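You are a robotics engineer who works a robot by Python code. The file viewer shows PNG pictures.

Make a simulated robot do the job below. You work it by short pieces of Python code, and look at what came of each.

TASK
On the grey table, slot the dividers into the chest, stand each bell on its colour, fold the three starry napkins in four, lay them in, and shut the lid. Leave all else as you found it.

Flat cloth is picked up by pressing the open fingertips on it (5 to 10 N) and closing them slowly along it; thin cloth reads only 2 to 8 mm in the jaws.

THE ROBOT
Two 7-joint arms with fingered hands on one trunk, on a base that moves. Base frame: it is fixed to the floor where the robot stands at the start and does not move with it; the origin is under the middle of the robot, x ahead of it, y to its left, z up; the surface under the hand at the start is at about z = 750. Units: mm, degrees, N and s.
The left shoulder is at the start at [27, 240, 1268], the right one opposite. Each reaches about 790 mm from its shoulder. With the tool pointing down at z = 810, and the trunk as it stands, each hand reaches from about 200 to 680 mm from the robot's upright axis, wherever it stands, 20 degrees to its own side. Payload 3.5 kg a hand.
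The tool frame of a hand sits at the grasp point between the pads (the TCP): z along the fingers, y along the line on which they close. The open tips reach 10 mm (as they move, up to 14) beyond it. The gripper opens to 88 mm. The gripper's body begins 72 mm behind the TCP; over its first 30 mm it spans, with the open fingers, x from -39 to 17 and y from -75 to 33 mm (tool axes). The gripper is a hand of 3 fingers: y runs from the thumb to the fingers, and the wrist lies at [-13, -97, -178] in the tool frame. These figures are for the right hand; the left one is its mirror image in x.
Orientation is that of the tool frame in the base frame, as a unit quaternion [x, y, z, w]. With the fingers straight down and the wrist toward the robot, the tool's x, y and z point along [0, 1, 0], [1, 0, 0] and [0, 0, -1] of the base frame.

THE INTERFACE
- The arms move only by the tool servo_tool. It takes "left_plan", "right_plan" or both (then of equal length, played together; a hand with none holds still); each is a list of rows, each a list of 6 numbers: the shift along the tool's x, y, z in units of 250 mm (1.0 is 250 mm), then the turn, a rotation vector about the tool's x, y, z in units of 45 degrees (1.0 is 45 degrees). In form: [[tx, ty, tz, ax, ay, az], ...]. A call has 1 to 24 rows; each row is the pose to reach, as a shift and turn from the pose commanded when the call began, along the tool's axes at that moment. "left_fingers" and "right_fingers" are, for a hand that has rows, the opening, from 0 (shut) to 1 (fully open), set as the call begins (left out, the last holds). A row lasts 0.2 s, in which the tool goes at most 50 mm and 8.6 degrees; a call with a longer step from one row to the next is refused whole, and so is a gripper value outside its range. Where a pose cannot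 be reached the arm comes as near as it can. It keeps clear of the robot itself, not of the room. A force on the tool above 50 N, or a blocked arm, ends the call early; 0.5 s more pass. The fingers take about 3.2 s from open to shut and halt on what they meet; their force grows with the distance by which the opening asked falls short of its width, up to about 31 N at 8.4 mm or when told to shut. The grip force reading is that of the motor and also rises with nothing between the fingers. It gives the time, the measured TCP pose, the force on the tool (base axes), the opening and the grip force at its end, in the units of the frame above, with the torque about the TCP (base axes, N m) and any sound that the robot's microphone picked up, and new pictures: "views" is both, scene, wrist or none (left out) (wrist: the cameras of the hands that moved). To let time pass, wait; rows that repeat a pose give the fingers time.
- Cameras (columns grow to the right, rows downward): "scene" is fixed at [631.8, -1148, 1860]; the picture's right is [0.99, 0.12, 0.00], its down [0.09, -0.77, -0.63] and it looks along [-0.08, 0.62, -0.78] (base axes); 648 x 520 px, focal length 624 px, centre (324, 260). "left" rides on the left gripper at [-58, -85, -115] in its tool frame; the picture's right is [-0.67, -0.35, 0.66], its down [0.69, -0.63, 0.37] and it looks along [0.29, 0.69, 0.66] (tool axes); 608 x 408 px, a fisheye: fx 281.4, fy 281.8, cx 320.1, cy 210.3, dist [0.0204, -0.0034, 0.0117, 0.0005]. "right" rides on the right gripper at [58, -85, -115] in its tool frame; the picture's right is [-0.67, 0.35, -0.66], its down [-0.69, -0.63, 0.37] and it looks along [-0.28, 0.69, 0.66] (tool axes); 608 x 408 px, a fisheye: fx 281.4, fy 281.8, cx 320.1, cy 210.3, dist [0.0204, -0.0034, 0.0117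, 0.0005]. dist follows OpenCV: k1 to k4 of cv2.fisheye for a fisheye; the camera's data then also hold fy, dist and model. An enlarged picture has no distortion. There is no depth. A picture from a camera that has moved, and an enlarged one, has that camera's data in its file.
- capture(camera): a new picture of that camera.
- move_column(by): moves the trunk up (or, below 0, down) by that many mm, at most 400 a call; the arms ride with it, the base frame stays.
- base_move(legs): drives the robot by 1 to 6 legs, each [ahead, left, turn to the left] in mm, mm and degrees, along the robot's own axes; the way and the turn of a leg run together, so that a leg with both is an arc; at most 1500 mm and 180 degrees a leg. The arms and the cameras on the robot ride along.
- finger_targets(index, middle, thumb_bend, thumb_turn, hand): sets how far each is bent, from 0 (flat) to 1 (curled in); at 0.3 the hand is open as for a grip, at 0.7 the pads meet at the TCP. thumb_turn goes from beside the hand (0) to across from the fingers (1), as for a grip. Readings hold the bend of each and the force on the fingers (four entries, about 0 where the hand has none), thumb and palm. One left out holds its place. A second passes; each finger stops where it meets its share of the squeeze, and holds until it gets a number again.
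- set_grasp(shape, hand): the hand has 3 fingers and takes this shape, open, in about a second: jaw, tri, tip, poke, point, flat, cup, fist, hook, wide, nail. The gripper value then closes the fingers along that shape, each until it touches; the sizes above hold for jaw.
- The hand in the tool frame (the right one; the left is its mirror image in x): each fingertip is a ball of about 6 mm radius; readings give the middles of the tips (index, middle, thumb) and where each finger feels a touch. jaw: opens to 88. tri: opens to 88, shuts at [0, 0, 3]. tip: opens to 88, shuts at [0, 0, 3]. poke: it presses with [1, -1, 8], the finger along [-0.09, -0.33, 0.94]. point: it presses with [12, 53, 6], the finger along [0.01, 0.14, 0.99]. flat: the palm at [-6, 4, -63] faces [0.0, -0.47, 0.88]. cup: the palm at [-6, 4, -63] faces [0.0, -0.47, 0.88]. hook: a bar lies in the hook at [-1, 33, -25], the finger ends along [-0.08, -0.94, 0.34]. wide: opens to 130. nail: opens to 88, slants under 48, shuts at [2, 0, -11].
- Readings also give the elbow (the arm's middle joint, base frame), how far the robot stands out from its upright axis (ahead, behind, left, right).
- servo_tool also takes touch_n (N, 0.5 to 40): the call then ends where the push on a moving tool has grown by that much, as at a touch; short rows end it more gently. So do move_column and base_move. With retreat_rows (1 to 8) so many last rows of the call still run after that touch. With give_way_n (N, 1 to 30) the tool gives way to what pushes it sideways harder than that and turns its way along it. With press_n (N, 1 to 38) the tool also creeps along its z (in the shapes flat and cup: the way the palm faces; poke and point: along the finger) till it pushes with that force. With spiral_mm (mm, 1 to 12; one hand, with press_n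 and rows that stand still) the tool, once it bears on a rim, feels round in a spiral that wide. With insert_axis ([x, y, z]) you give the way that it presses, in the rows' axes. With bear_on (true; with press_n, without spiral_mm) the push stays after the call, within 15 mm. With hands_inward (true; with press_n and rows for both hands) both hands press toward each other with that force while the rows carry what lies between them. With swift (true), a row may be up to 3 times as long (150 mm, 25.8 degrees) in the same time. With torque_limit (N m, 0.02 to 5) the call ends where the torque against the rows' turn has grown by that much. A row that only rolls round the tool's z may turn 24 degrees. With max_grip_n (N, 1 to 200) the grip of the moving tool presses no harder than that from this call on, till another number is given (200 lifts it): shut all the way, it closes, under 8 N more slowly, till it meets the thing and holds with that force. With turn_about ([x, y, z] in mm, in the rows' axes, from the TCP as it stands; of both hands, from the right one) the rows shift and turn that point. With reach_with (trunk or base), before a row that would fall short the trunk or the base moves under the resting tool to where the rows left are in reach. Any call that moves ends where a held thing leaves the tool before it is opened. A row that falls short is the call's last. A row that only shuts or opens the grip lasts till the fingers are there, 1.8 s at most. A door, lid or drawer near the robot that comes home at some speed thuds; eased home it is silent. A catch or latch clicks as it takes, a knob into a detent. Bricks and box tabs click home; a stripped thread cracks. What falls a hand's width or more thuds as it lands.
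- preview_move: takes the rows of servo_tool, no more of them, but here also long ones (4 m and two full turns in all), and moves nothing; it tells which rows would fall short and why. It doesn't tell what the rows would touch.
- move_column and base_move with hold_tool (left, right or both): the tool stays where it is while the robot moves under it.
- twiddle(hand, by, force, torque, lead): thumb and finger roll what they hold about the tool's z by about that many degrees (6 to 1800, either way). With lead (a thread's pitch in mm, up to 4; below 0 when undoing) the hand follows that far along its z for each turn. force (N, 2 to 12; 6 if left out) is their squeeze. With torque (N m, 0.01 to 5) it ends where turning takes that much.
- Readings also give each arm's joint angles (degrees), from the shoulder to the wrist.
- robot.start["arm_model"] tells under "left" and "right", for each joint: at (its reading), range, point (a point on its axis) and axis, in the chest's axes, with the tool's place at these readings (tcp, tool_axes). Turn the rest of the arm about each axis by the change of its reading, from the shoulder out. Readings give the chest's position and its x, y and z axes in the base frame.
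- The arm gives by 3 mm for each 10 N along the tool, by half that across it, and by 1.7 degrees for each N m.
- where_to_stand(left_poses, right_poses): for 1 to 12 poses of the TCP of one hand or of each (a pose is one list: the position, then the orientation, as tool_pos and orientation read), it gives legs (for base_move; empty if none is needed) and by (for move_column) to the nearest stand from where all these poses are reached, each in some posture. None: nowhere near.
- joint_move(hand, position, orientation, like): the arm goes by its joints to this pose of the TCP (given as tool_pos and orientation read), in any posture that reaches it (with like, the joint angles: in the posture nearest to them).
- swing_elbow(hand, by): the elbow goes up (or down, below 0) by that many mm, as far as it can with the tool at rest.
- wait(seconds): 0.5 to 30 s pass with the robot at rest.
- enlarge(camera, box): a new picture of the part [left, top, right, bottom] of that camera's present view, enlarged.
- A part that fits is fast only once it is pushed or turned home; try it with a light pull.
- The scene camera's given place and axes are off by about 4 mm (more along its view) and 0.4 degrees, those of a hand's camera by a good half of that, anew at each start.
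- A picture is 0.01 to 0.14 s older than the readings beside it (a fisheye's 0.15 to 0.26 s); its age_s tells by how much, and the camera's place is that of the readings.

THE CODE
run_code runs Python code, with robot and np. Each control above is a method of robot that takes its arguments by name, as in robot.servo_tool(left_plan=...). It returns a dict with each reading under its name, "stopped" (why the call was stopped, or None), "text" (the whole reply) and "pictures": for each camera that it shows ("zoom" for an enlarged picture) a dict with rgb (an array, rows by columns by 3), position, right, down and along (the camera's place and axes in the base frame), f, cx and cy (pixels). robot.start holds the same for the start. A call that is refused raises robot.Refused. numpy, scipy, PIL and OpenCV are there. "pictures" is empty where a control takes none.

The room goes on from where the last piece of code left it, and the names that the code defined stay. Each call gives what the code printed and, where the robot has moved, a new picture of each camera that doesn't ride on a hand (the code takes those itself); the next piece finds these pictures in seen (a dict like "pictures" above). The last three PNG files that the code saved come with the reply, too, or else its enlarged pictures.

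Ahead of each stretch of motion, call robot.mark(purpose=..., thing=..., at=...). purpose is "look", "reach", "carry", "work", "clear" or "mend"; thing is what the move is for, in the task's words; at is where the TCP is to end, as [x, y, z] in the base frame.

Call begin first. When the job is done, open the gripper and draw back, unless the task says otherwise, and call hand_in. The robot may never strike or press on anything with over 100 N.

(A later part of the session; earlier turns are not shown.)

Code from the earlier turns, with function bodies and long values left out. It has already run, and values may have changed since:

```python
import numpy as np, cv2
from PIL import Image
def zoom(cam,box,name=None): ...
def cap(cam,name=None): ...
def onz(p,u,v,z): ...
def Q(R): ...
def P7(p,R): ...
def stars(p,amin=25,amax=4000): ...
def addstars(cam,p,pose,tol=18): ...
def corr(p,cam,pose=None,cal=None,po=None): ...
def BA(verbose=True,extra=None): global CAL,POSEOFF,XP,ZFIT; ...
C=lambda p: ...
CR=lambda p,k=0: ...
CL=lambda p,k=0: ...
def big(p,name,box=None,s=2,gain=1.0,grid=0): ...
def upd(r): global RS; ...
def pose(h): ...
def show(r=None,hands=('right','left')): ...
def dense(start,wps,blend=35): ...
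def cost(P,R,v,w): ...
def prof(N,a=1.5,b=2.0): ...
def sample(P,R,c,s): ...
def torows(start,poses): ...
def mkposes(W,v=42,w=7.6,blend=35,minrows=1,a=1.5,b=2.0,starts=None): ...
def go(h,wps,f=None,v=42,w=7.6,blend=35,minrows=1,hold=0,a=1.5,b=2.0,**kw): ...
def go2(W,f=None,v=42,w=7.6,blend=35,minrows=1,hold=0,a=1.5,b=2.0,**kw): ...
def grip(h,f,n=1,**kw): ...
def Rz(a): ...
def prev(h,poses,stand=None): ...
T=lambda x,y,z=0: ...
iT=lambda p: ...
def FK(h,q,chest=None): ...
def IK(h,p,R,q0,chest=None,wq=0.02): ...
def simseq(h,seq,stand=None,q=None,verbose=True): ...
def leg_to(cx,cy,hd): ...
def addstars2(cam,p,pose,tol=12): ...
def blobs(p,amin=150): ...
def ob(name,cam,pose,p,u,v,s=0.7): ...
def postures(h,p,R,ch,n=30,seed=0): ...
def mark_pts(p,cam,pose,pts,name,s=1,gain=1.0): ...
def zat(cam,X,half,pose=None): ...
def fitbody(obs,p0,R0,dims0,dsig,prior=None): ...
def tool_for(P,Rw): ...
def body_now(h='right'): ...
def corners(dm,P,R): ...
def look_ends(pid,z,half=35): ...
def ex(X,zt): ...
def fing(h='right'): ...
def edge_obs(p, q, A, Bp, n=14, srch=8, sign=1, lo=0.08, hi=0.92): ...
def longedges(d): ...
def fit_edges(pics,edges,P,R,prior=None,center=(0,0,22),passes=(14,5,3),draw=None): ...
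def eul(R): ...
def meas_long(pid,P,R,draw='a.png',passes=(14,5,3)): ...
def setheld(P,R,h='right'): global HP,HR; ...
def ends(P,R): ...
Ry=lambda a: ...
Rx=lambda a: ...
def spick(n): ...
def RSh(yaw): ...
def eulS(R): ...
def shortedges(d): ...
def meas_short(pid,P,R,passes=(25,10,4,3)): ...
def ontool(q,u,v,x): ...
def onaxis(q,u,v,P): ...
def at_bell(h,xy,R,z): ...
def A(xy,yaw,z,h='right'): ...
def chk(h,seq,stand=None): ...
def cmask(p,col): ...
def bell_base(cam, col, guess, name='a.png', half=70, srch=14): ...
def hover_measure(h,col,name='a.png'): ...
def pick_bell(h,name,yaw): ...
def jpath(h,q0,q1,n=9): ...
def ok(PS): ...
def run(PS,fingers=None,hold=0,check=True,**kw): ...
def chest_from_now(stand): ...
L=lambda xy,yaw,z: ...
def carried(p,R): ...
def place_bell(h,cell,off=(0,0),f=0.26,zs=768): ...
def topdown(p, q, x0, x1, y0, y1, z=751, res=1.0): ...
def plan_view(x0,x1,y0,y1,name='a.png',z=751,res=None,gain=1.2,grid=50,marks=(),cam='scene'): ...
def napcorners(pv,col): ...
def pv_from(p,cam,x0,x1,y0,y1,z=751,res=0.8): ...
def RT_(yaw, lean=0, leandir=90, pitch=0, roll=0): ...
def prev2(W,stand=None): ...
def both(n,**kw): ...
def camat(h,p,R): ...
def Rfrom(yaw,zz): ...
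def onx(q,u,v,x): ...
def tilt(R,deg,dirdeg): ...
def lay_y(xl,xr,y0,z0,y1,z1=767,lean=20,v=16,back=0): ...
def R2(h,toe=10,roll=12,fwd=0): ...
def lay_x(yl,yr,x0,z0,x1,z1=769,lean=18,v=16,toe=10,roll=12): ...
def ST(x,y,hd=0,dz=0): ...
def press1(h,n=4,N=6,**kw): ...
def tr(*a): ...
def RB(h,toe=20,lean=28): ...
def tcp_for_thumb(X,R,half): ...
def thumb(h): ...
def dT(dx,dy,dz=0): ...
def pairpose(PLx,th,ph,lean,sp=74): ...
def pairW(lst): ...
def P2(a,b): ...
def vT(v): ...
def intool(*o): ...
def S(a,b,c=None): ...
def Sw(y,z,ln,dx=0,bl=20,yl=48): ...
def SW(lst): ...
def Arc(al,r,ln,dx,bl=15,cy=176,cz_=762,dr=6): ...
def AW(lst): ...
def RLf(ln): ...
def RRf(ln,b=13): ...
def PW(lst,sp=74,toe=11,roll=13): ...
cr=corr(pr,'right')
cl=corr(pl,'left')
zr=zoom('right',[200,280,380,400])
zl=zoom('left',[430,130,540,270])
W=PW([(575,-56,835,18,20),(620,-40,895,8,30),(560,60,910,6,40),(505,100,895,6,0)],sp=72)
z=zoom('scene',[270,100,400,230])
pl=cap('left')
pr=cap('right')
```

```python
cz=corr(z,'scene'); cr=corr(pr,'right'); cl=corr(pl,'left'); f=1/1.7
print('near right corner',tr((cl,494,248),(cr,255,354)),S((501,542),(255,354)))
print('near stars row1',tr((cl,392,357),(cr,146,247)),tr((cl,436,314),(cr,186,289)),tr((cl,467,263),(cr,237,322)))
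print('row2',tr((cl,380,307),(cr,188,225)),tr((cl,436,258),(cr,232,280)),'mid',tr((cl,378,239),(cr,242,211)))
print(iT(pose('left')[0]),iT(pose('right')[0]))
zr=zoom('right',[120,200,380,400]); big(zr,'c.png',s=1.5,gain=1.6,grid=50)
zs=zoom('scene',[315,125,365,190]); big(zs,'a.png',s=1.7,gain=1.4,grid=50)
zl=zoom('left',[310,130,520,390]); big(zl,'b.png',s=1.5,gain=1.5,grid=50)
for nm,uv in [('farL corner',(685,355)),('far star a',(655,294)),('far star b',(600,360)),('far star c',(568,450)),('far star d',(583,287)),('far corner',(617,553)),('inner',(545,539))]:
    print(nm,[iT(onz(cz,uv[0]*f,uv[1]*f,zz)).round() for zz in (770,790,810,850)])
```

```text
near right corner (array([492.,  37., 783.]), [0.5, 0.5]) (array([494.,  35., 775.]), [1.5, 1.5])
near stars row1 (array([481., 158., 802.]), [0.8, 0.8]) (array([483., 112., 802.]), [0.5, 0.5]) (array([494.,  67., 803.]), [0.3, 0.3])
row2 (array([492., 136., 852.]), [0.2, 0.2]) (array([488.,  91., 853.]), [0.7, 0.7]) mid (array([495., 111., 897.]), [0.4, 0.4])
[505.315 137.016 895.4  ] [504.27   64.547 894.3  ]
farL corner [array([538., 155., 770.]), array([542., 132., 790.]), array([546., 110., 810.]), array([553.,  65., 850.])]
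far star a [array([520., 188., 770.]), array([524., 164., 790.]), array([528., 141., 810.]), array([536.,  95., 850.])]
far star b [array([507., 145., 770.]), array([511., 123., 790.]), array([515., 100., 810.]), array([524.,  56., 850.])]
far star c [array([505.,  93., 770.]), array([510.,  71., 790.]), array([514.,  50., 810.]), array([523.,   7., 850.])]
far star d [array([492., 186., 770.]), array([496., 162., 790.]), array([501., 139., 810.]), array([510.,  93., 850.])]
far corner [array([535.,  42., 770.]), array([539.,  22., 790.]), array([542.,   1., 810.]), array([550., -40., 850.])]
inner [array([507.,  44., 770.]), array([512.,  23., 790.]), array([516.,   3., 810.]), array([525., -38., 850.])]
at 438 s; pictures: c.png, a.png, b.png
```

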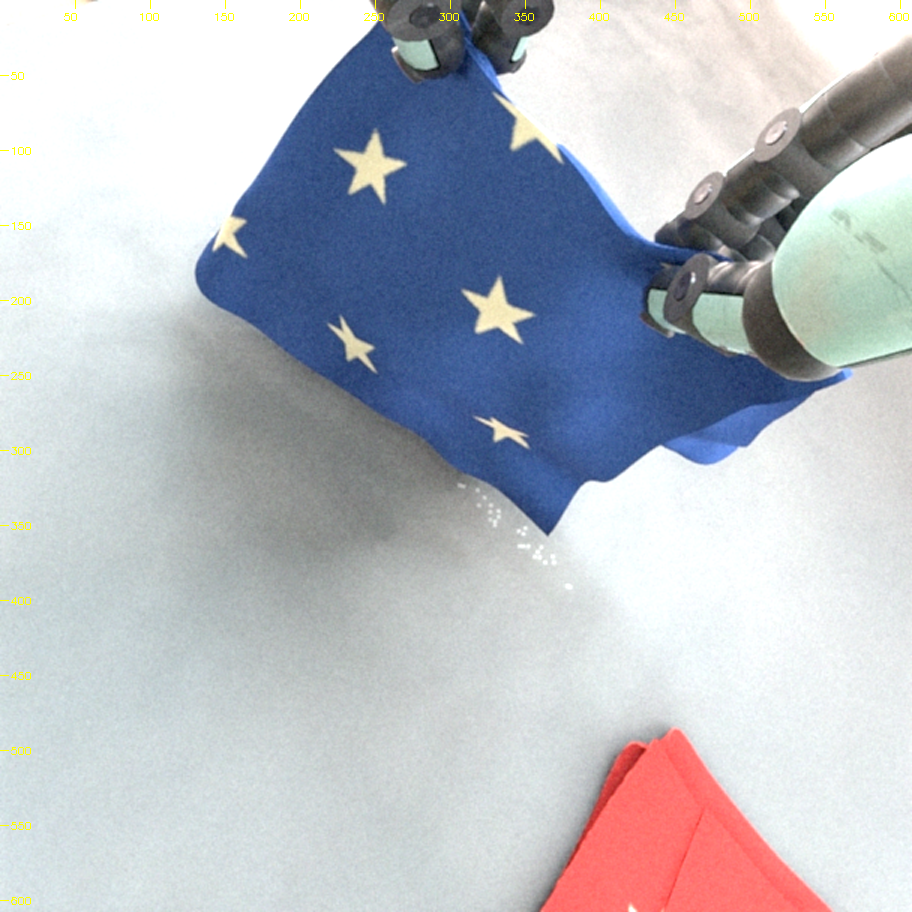

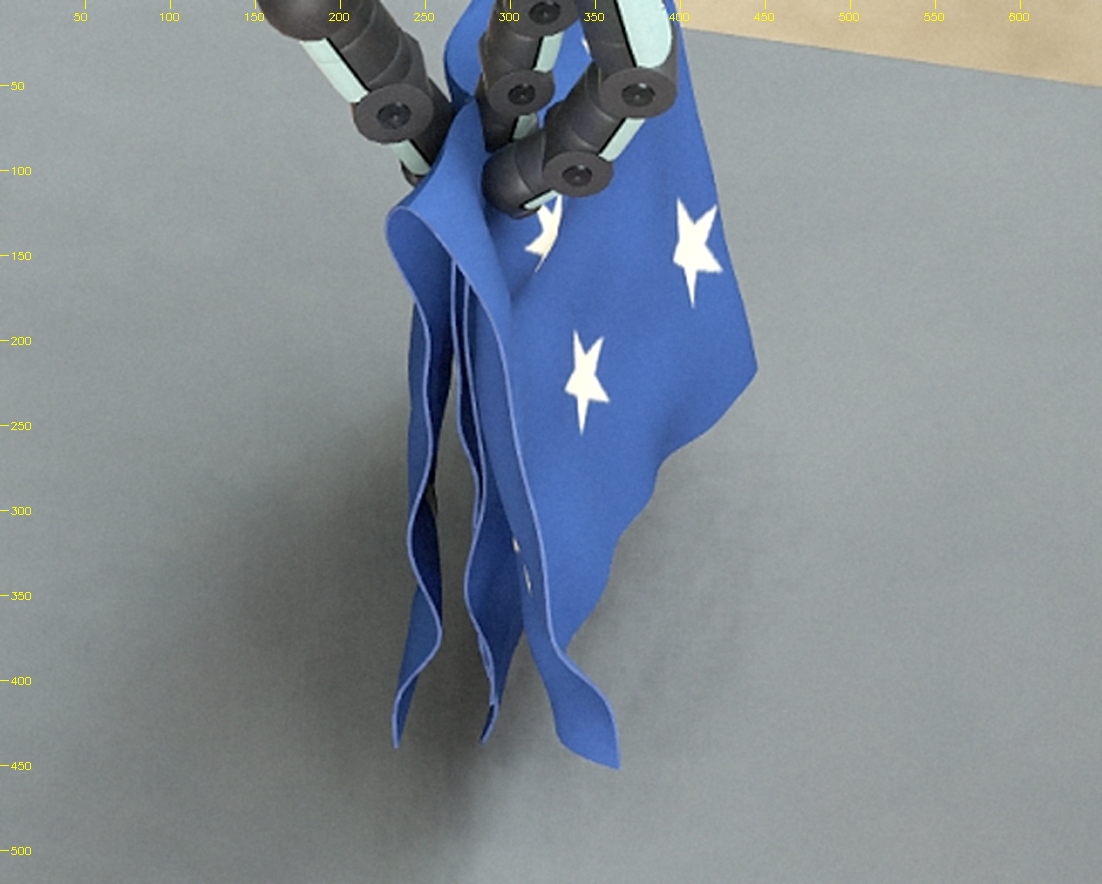

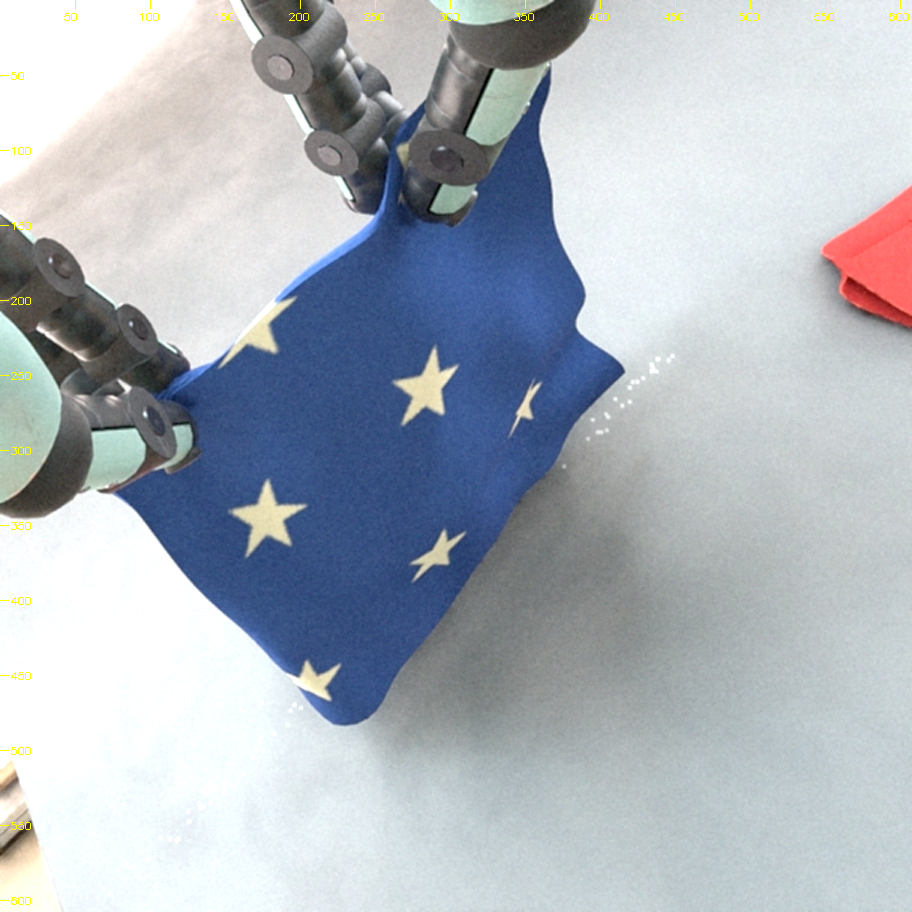

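```python
W=PW([(590,40,905,5,40),(668,-22,893,4,0)],sp=72)
robot.mark(purpose='mend',thing='blue napkin',at=[float(x) for x in W['right'][-1][0]])
go2(W,v=24,b=3.0)
W=PW([(668,-22,876,4,6),(650,-22,864,5,8),(630,-22,850,8,0)],sp=72)
robot.mark(purpose='work',thing='blue napkin',at=[float(x) for x in W['right'][-1][0]])
go2(W,v=14,hold=1)
z=zoom('scene',[345,165,425,250]); big(z,'a.png',s=1.7,gain=1.5,grid=50)
pl=cap('left'); pr=cap('right')
big(pl,'b.png',box=[250,100,550,400],s=3,gain=1.4,grid=50); big(pr,'c.png',box=[90,100,390,400],s=3,gain=1.6,grid=50)
show()
```

```text
t 443.3 stopped: None base [44.9, 5.2, -5.5] chest [67.7, 2.9, 1133.9]
right [ 621.5 -120.4  849.7] yaw 5.0 z [ 0.15   0.214 -0.965] F [-0.1, 1.5, -0.3] M [0.34, -0.06, -0.05] w 0.0 gf 13.6 elbow [332.0, -409.0, 1048.0] q [68.3, 47.0, -68.6, 99.5, 47.8, -60.0, 90.7]
left [627.7 -49.1 849.4] yaw -16.6 z [ 0.11  -0.241 -0.964] F [-0.8, 0.1, 0.2] M [-0.01, -0.18, 0.01] w 0.0 gf 14.5 elbow [446.0, 283.0, 1127.0] q [91.1, 39.2, -96.5, 94.5, 44.8, -53.0, 115.0]
at 444 s; pictures: scene, a.png, b.png, c.png
```

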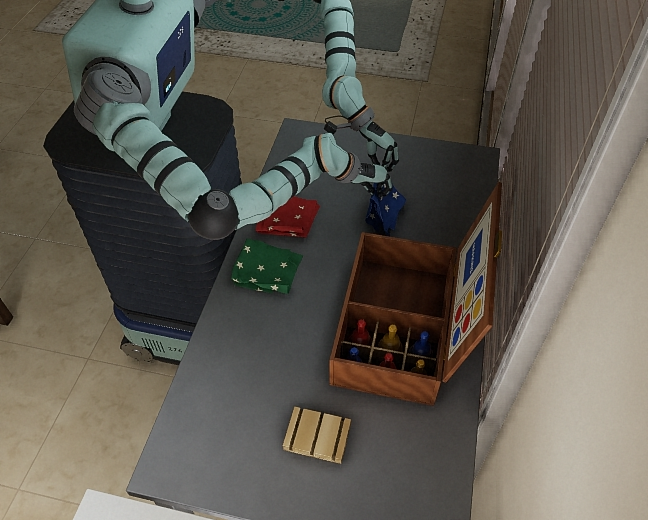

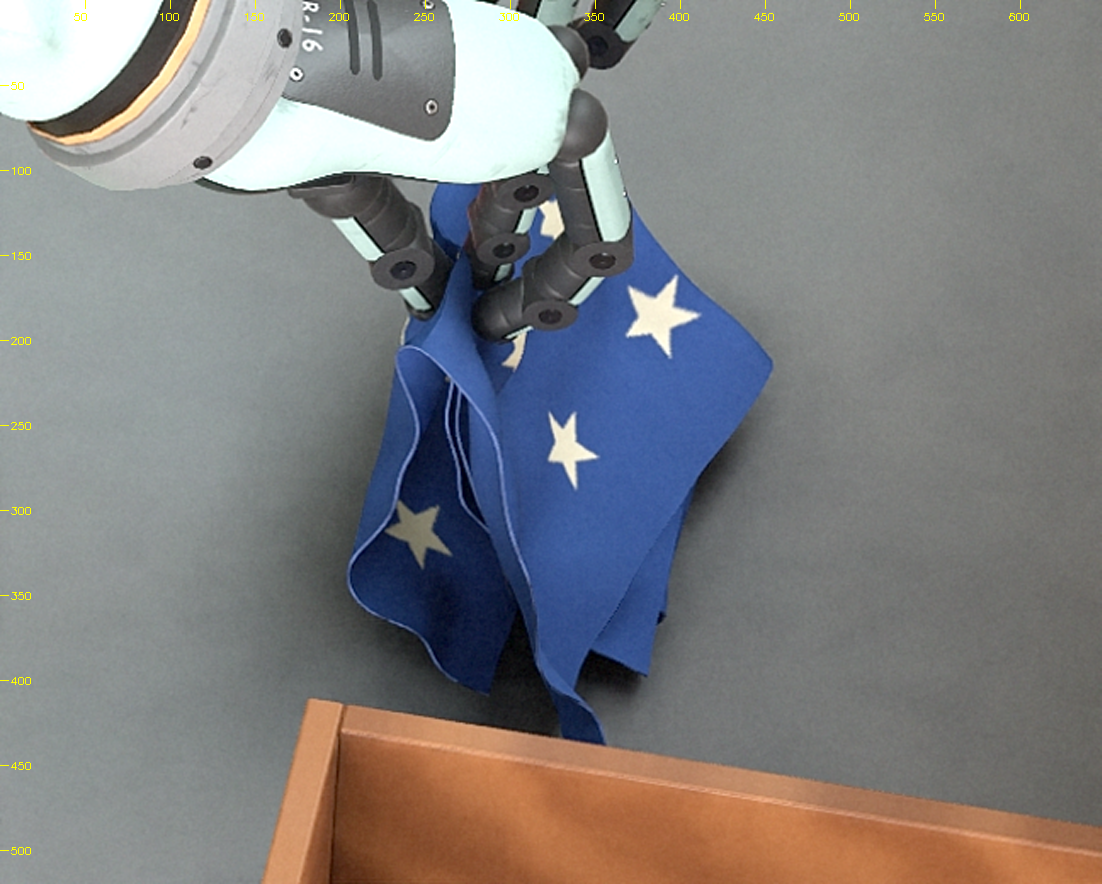

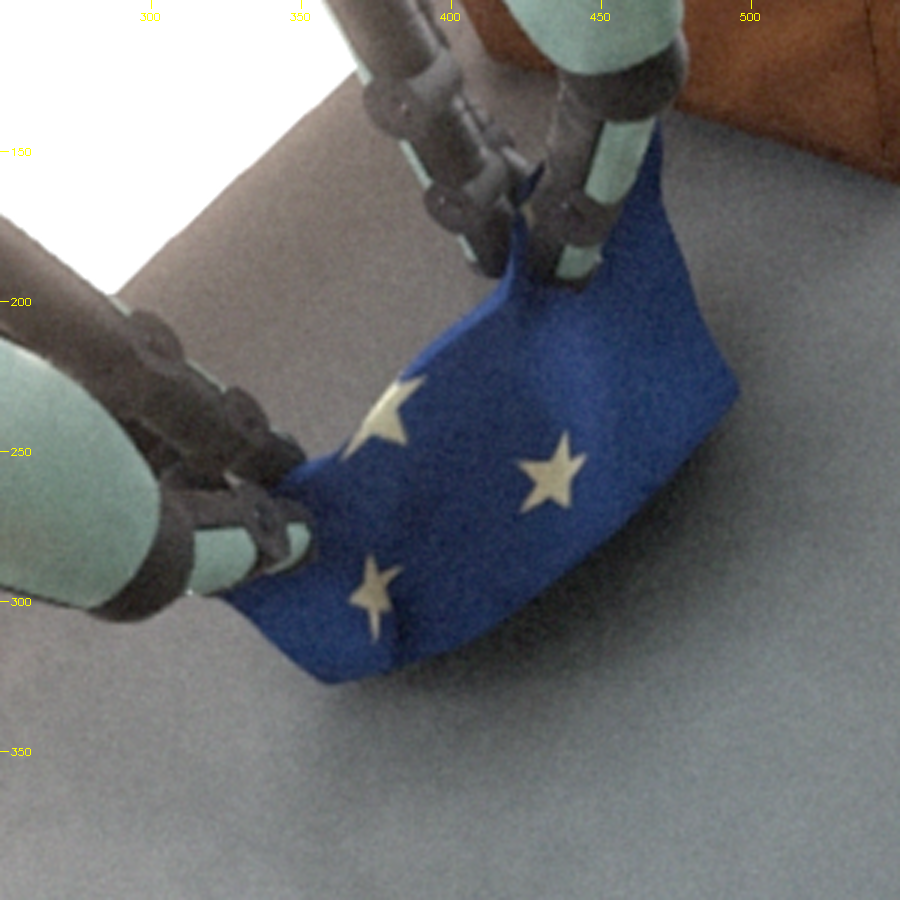

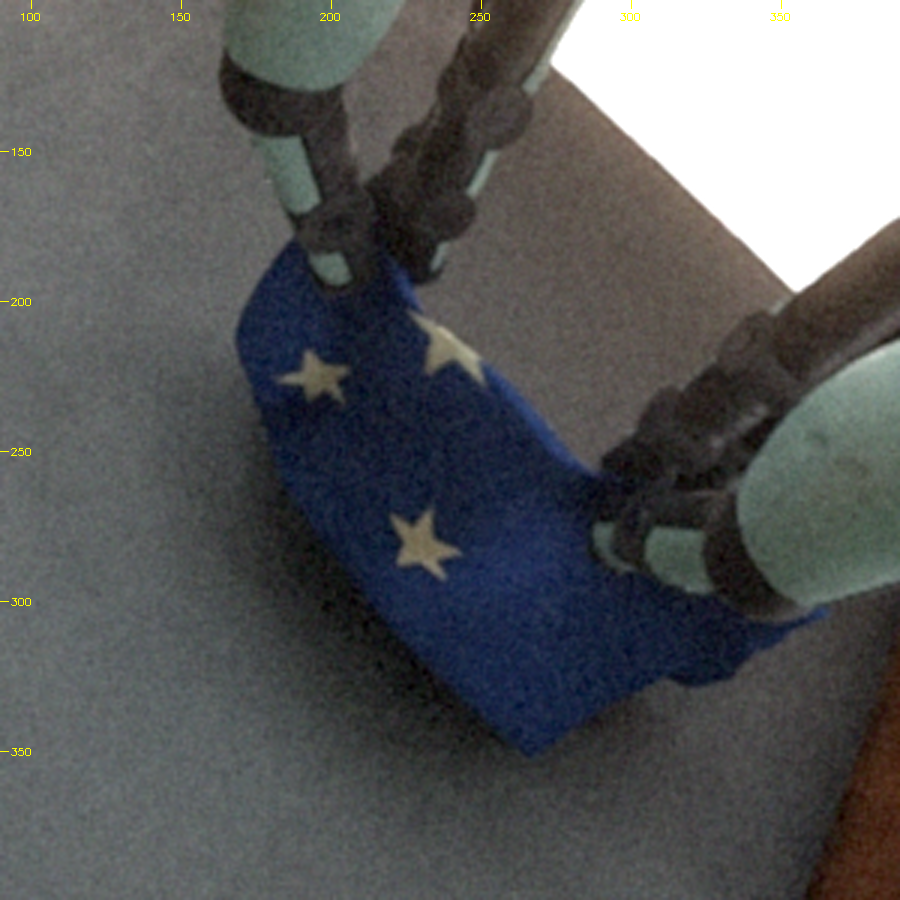

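```python
W=PW([(604,-22,846,11,12),(574,-22,828,16,15),(548,-22,803,21,15),(526,-22,777,24,0)],sp=72)
robot.mark(purpose='work',thing='blue napkin',at=[float(x) for x in W['right'][-1][0]])
go2(W,v=17,hold=1)
plan_view(470,730,-160,100,'a.png',gain=1.4,z=758)
z=zoom('scene',[320,175,400,255]); big(z,'b.png',s=1.7,gain=1.5,grid=50)
pl=cap('left'); pr=cap('right')
big(pr,'c.png',box=[120,100,420,400],s=3,gain=1.6,grid=50)
show()
```

```text
t 446.3 stopped: None base [44.9, 5.2, -5.5] chest [67.0, 2.9, 1133.4]
right [ 517.1 -110.8  776.6] yaw 6.1 z [ 0.421  0.185 -0.888] F [0.4, 1.9, -2.2] M [0.3, -0.16, -0.23] w 0.0 gf 13.7 elbow [248.0, -425.0, 950.0] q [43.4, 45.1, -70.5, 115.5, 1.2, -68.9, 109.5]
left [524.4 -38.7 777.6] yaw -17.4 z [ 0.37  -0.262 -0.891] F [-0.2, -3.8, 1.2] M [0.33, -0.04, 0.41] w 0.0 gf 14.2 elbow [417.0, 301.0, 1021.0] q [71.2, 35.6, -98.5, 110.1, 13.0, -84.6, 139.6]
at 446 s; pictures: scene, a.png, b.png, c.png
```

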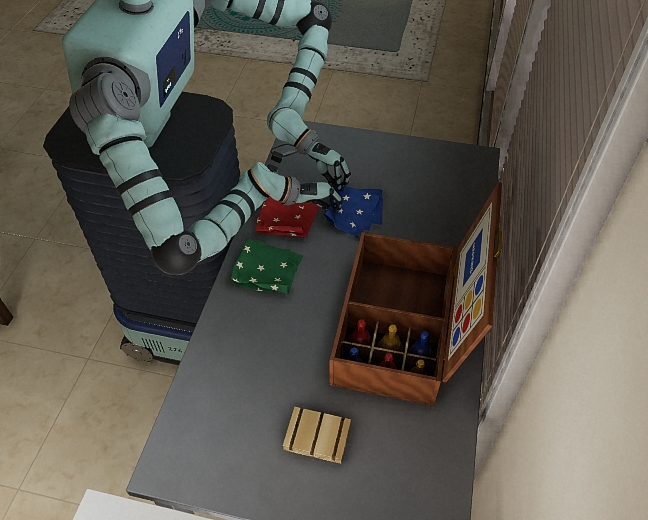

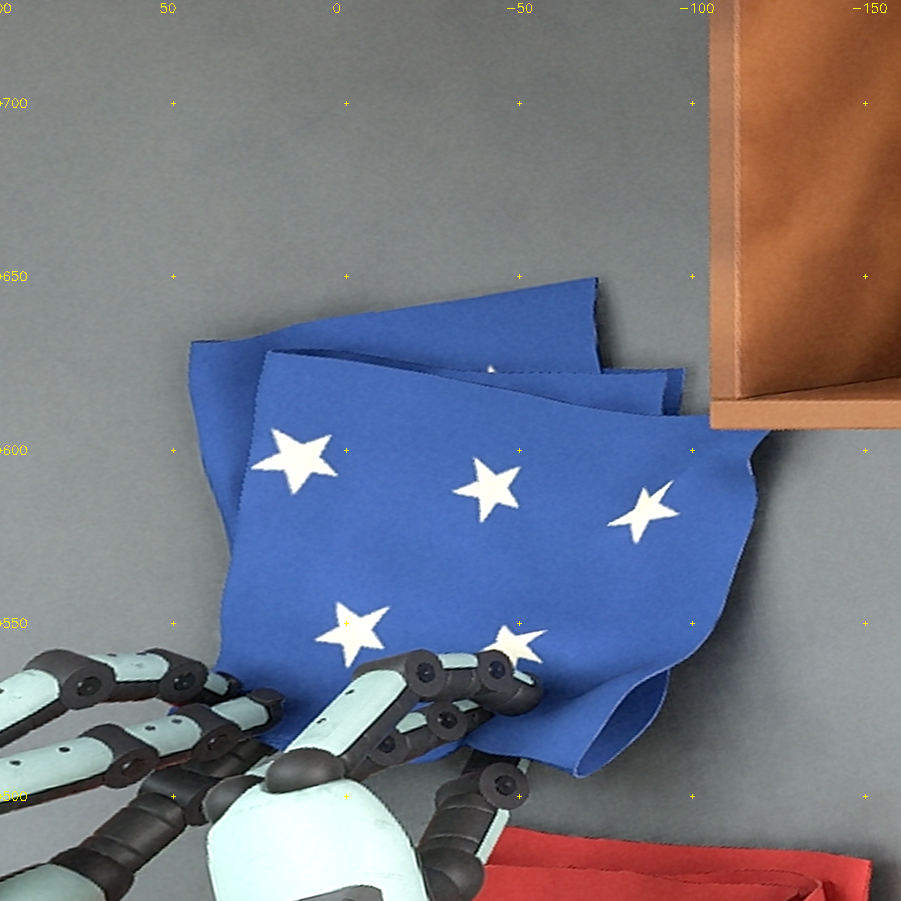

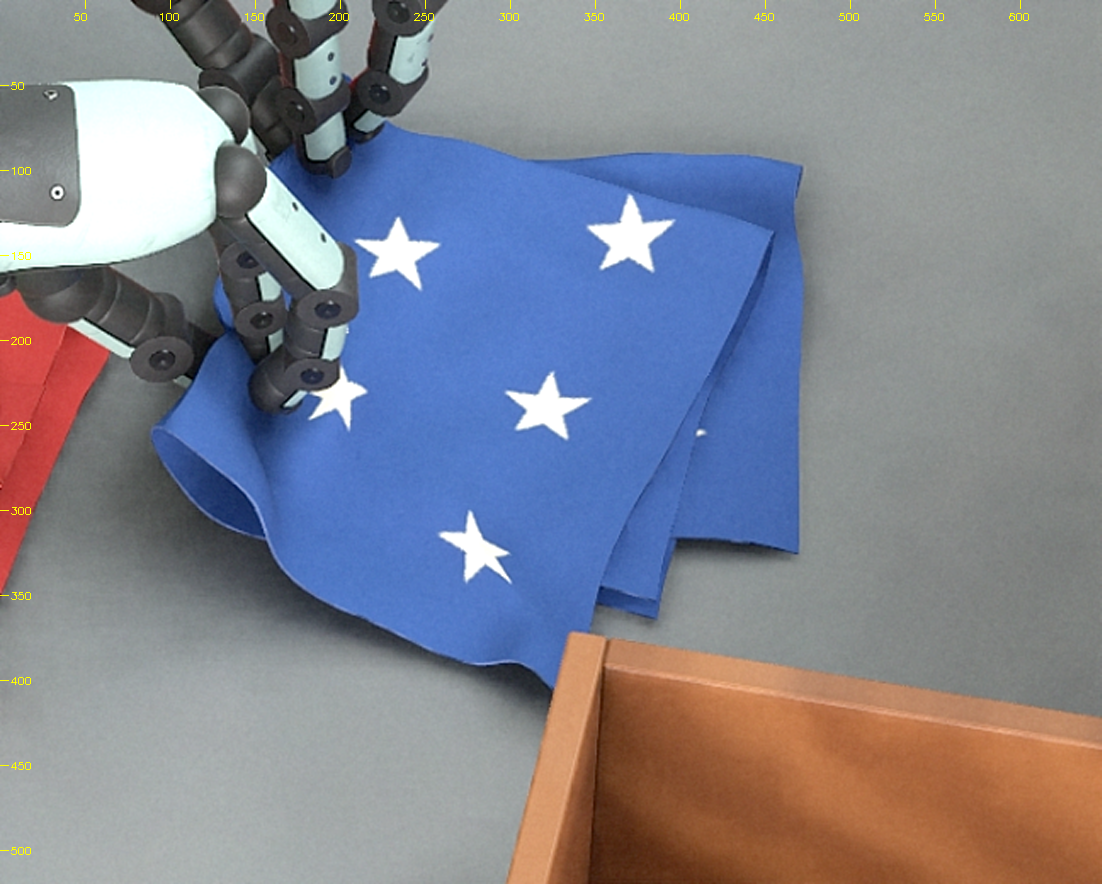

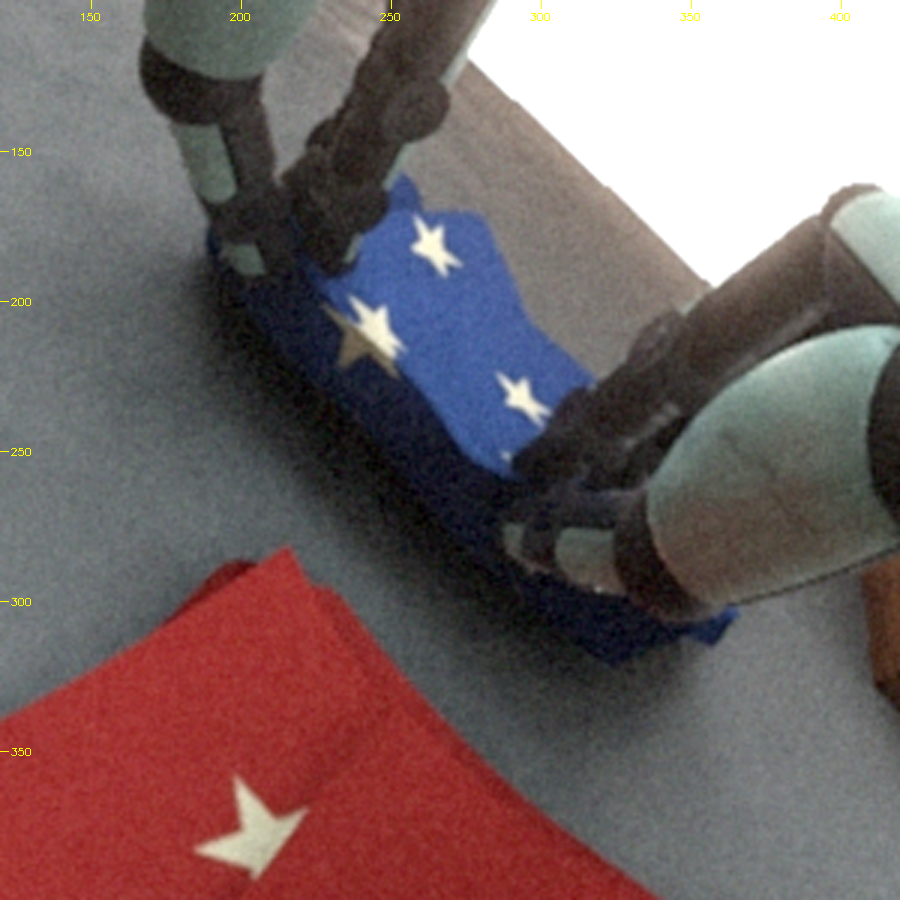

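```python
W=PW([(555,-22,832,16,20),(592,-22,885,4,15),(596,-22,910,0,0)],sp=72)
robot.mark(purpose='mend',thing='blue napkin',at=[float(x) for x in W['right'][-1][0]])
go2(W,v=24)
z0=zoom('scene',[345,150,405,230])
upd(robot.servo_tool(right_plan=[[0]*6]*6,right_fingers=0.33))
z=zoom('scene',[345,150,405,230]); big(z0,'d.png',s=1.3,gain=1.5,grid=50); big(z,'a.png',s=1.3,gain=1.5,grid=50)
im=np.hstack([np.array(Image.open('d.png')),np.array(Image.open('a.png'))]); Image.fromarray(im).save('a.png')
pl=cap('left'); pr=cap('right')
big(pl,'b.png',box=[250,100,550,400],s=3,gain=1.4,grid=50); big(pr,'c.png',box=[90,100,390,400],s=3,gain=1.6,grid=50)
show()
```

```text
t 450.6 stopped: None base [44.9, 5.2, -5.5] chest [67.5, 2.9, 1134.4]
right [ 587.7 -116.8  910.2] yaw 5.0 z [ 0.024  0.215 -0.976] F [-1.0, -1.5, 0.1] M [0.27, -0.19, -0.1] w 30.0 gf 0.1 elbow [334.0, -420.0, 1085.0] q [73.7, 51.3, -64.3, 107.5, 68.0, -72.9, 91.4]
left [594.3 -46.8 910. ] yaw -16.5 z [-0.018 -0.226 -0.974] F [-0.3, 0.5, -0.4] M [0.03, -0.04, -0.01] w 0.0 gf 13.6 elbow [442.0, 296.0, 1178.0] q [99.1, 44.4, -94.2, 102.5, 65.4, -57.2, 108.7]
at 452 s; pictures: scene, a.png, b.png, c.png
```

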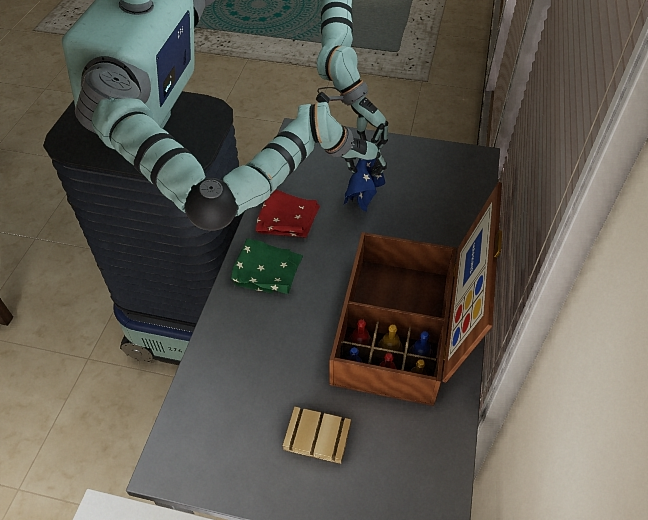

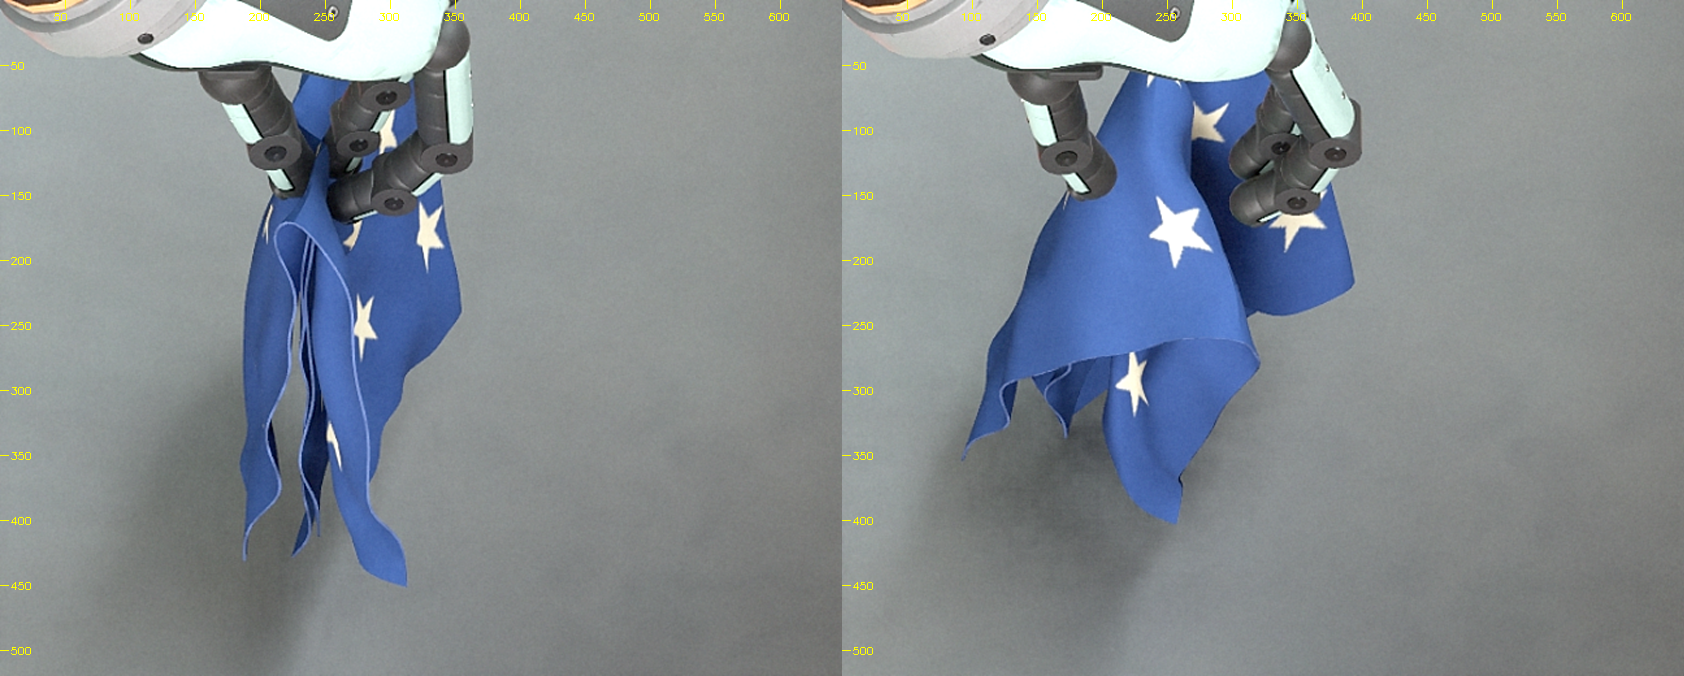

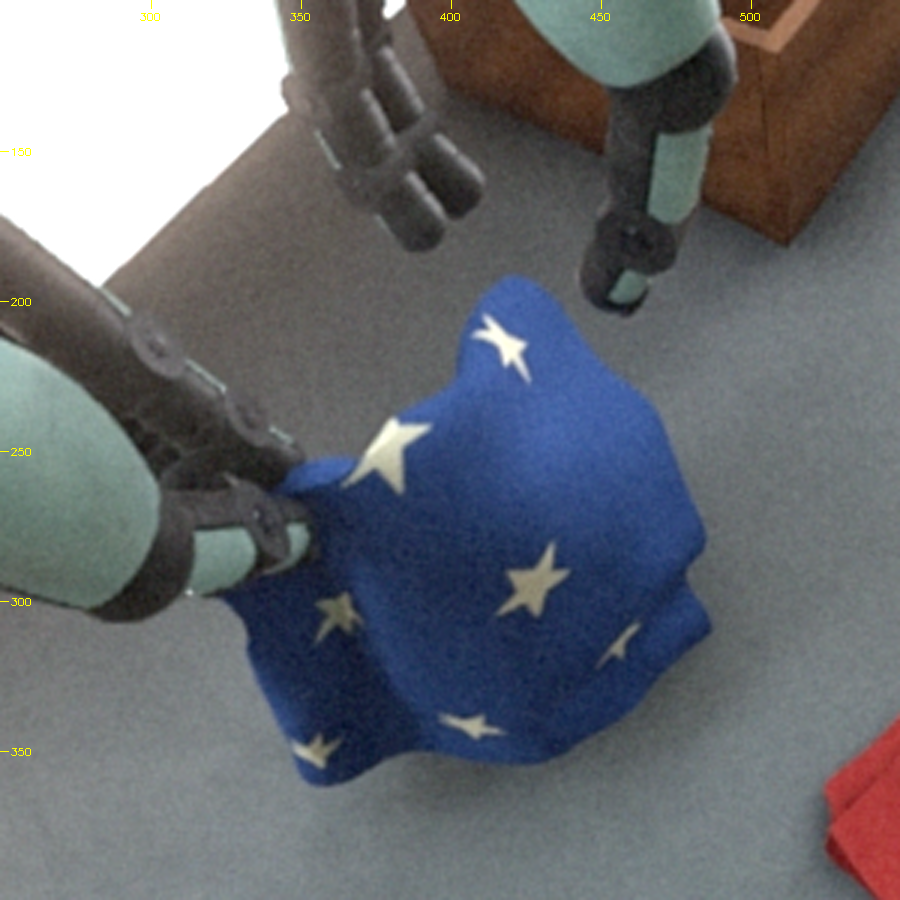

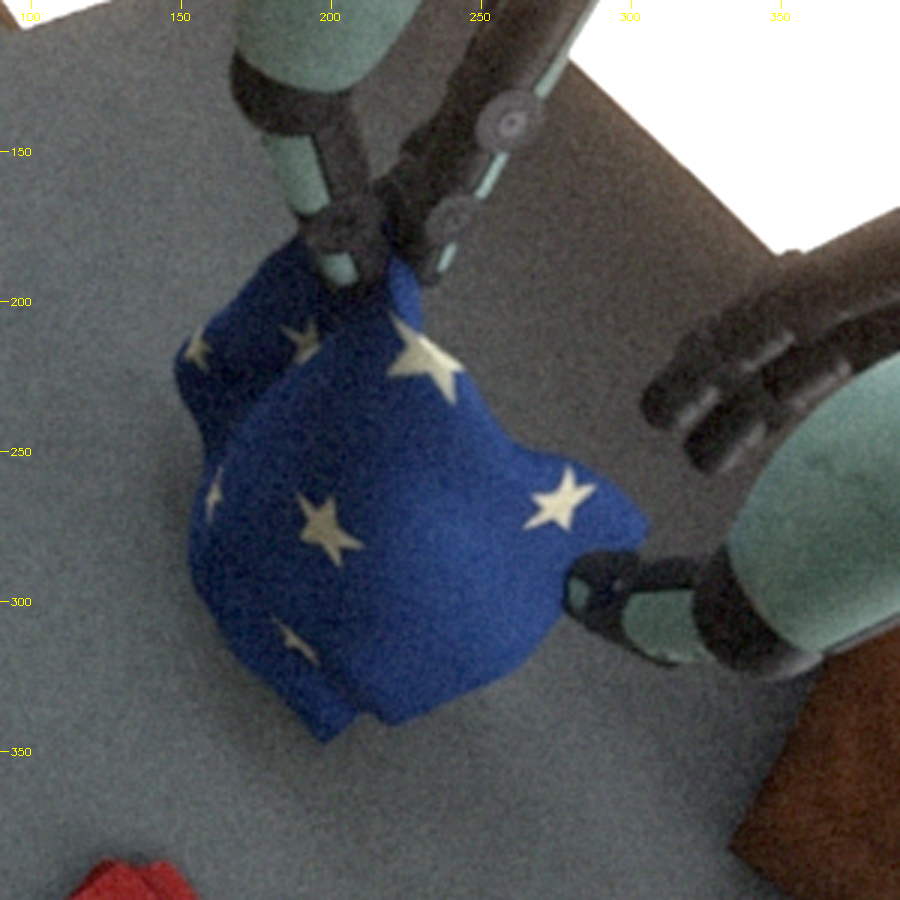

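```python
z=zoom('scene',[335,145,400,220]); big(z,'a.png',s=1.7,gain=1.5,grid=50)
zl=zoom('left',[310,170,510,380]); big(zl,'b.png',s=1.5,gain=1.4,grid=50)
zr=zoom('right',[135,170,335,370]); big(zr,'c.png',s=1.5,gain=1.5,grid=50)
cr=corr(pr,'right'); cl=corr(pl,'left')
print('starR',tr((cl,418,215),(cr,277,266)),'mid',tr((cl,381,250),(cr,231,219)))
print('hood tip',tr((cl,420,192),(cr,305,273)))
print('near stars',tr((cl,428,294),(cr,199,276)),tr((cl,363,305),(cr,191,215)),tr((cl,457,314),(cr,189,313)),tr((cl,407,341),(cr,161,264)),tr((cl,355,350),(cr,155,216)))
print('corner',tr((cl,487,310),(cr,198,347)))
print(iT(pose('left')[0]),iT(pose('right')[0]))
```

```text
starR (array([599., -45., 881.]), [0.0, 0.0]) mid (array([580., -10., 912.]), [0.2, 0.2])
hood tip (array([619., -64., 869.]), [0.1, 0.1])
near stars (array([564., -15., 862.]), [0.3, 0.3]) (array([588.,  20., 867.]), [0.4, 0.4]) (array([556., -23., 809.]), [0.3, 0.3]) (array([563.,  18., 822.]), [0.8, 0.8]) (array([585.,  52., 825.]), [0.8, 0.8])
corner (array([547., -47., 774.]), [0.9, 0.9])
[595.999  12.977 910.   ] [596.445 -57.332 910.2  ]
at 453 s; pictures: a.png, b.png, c.png
```

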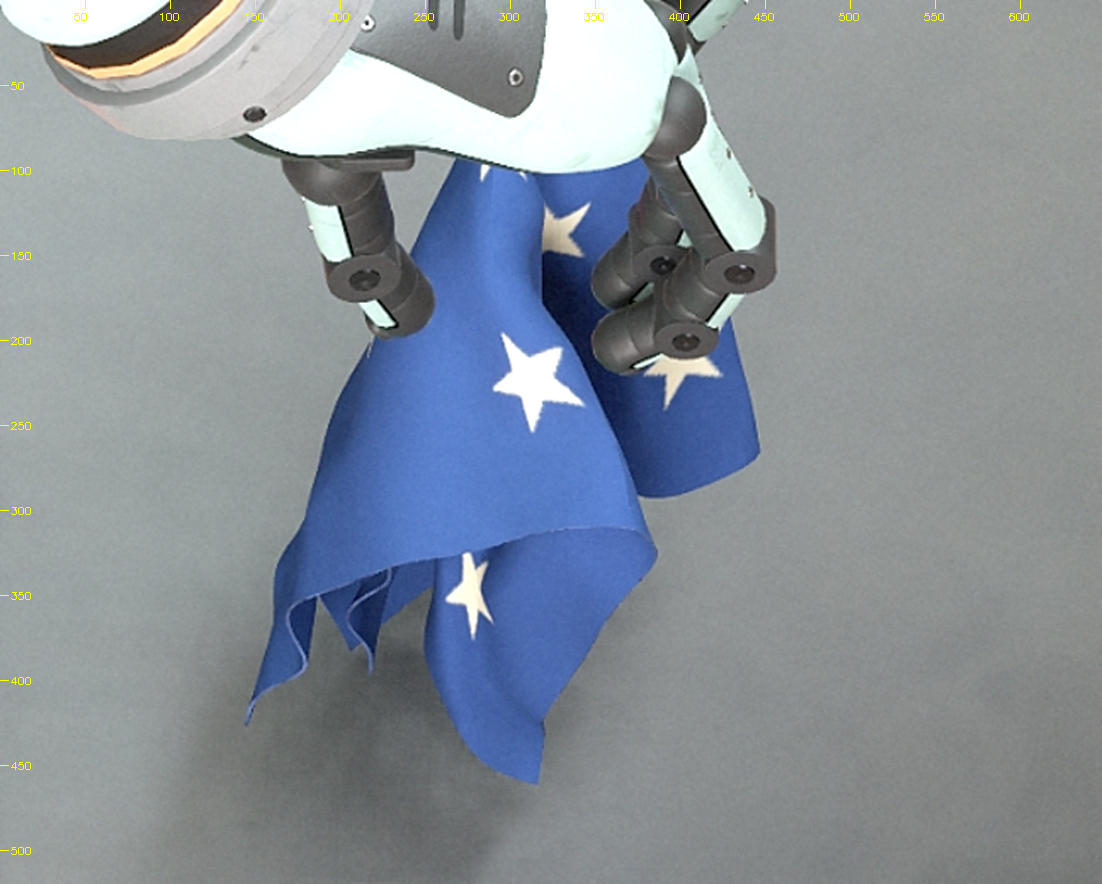

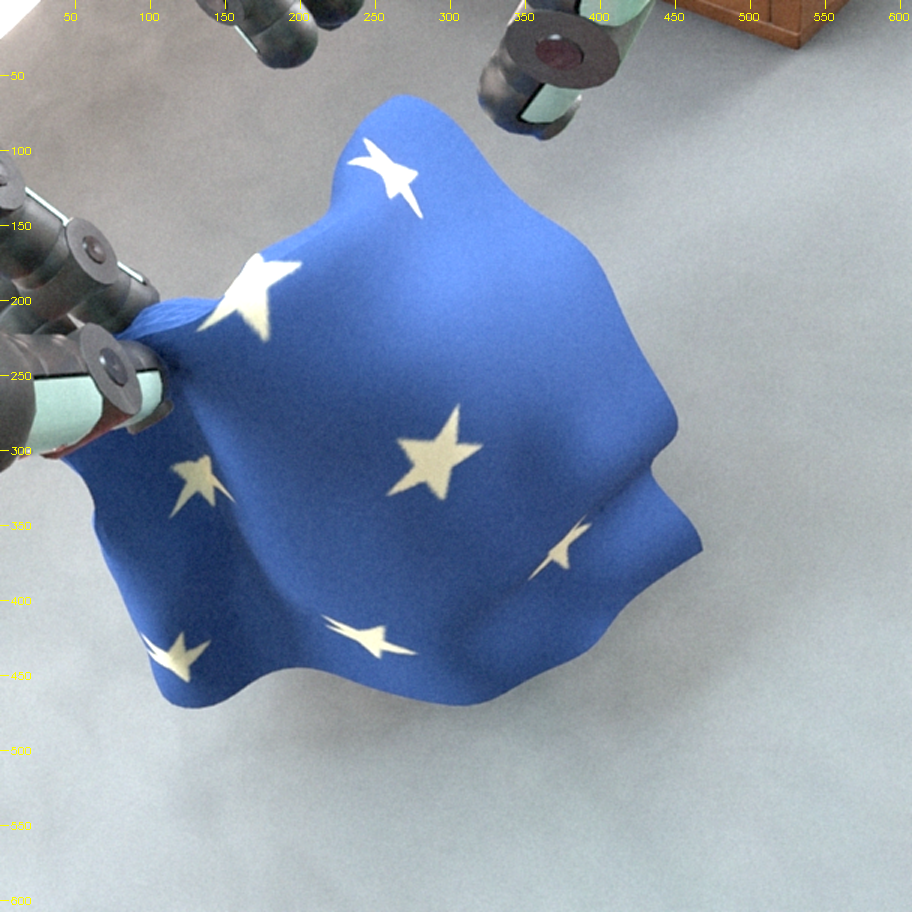

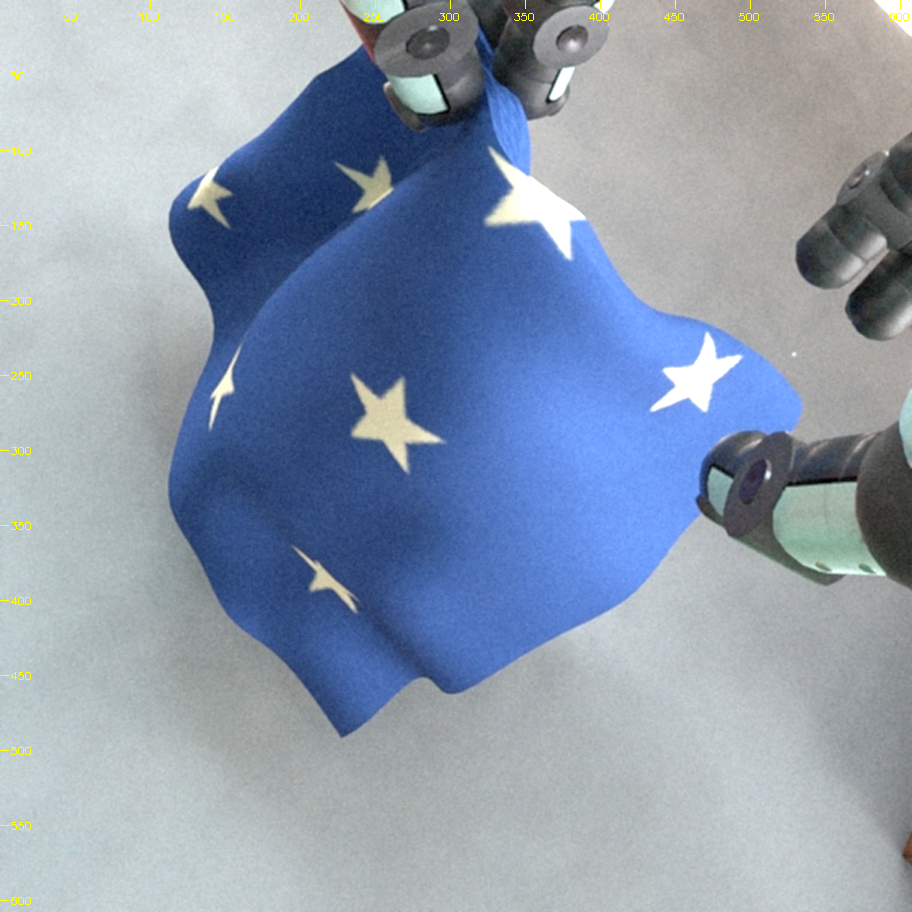

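```python
pp=pairpose((596,13,945),38,0,0,sp=72)
pR,RR=pp['right']
W={'left':[pp['left']],'right':[(pR-RR[:,2]*48,RR)]}
print(iT(pR),prev2(W))
robot.mark(purpose='mend',thing='blue napkin',at=[float(x) for x in W['left'][0][0]])
go2(W,f={'left':0,'right':0.55},v=18,w=5,hold=4)
z=zoom('scene',[330,130,410,230]); big(z,'a.png',s=1.7,gain=1.5,grid=50)
pl=cap('left'); pr=cap('right')
big(pl,'b.png',box=[250,100,550,400],s=3,gain=1.4,grid=50); big(pr,'c.png',box=[90,100,390,400],s=3,gain=1.6,grid=50)
show()
```

```text
[596.    -43.737 900.672] every row is in reach
t 456.2 stopped: None base [44.9, 5.2, -5.5] chest [67.3, 1.9, 1134.3]
right [ 584.6 -141.   930.4] yaw 1.1 z [ 0.077  0.788 -0.611] F [-1.7, -2.3, -3.9] M [0.93, -0.37, -0.01] w 46.8 gf 0.0 elbow [257.0, -477.0, 1042.1] q [53.1, 61.3, -52.2, 106.4, 71.2, -23.7, 70.3]
left [594.4 -46.6 945.2] yaw -16.1 z [ 0.038  0.412 -0.91 ] F [0.7, 0.3, -1.6] M [-0.02, -0.02, -0.05] w 0.0 gf 14.3 elbow [432.0, 174.0, 1241.0] q [117.3, 25.2, -104.2, 87.0, 98.4, -87.8, 98.2]
at 456 s; pictures: scene, a.png, b.png, c.png
```

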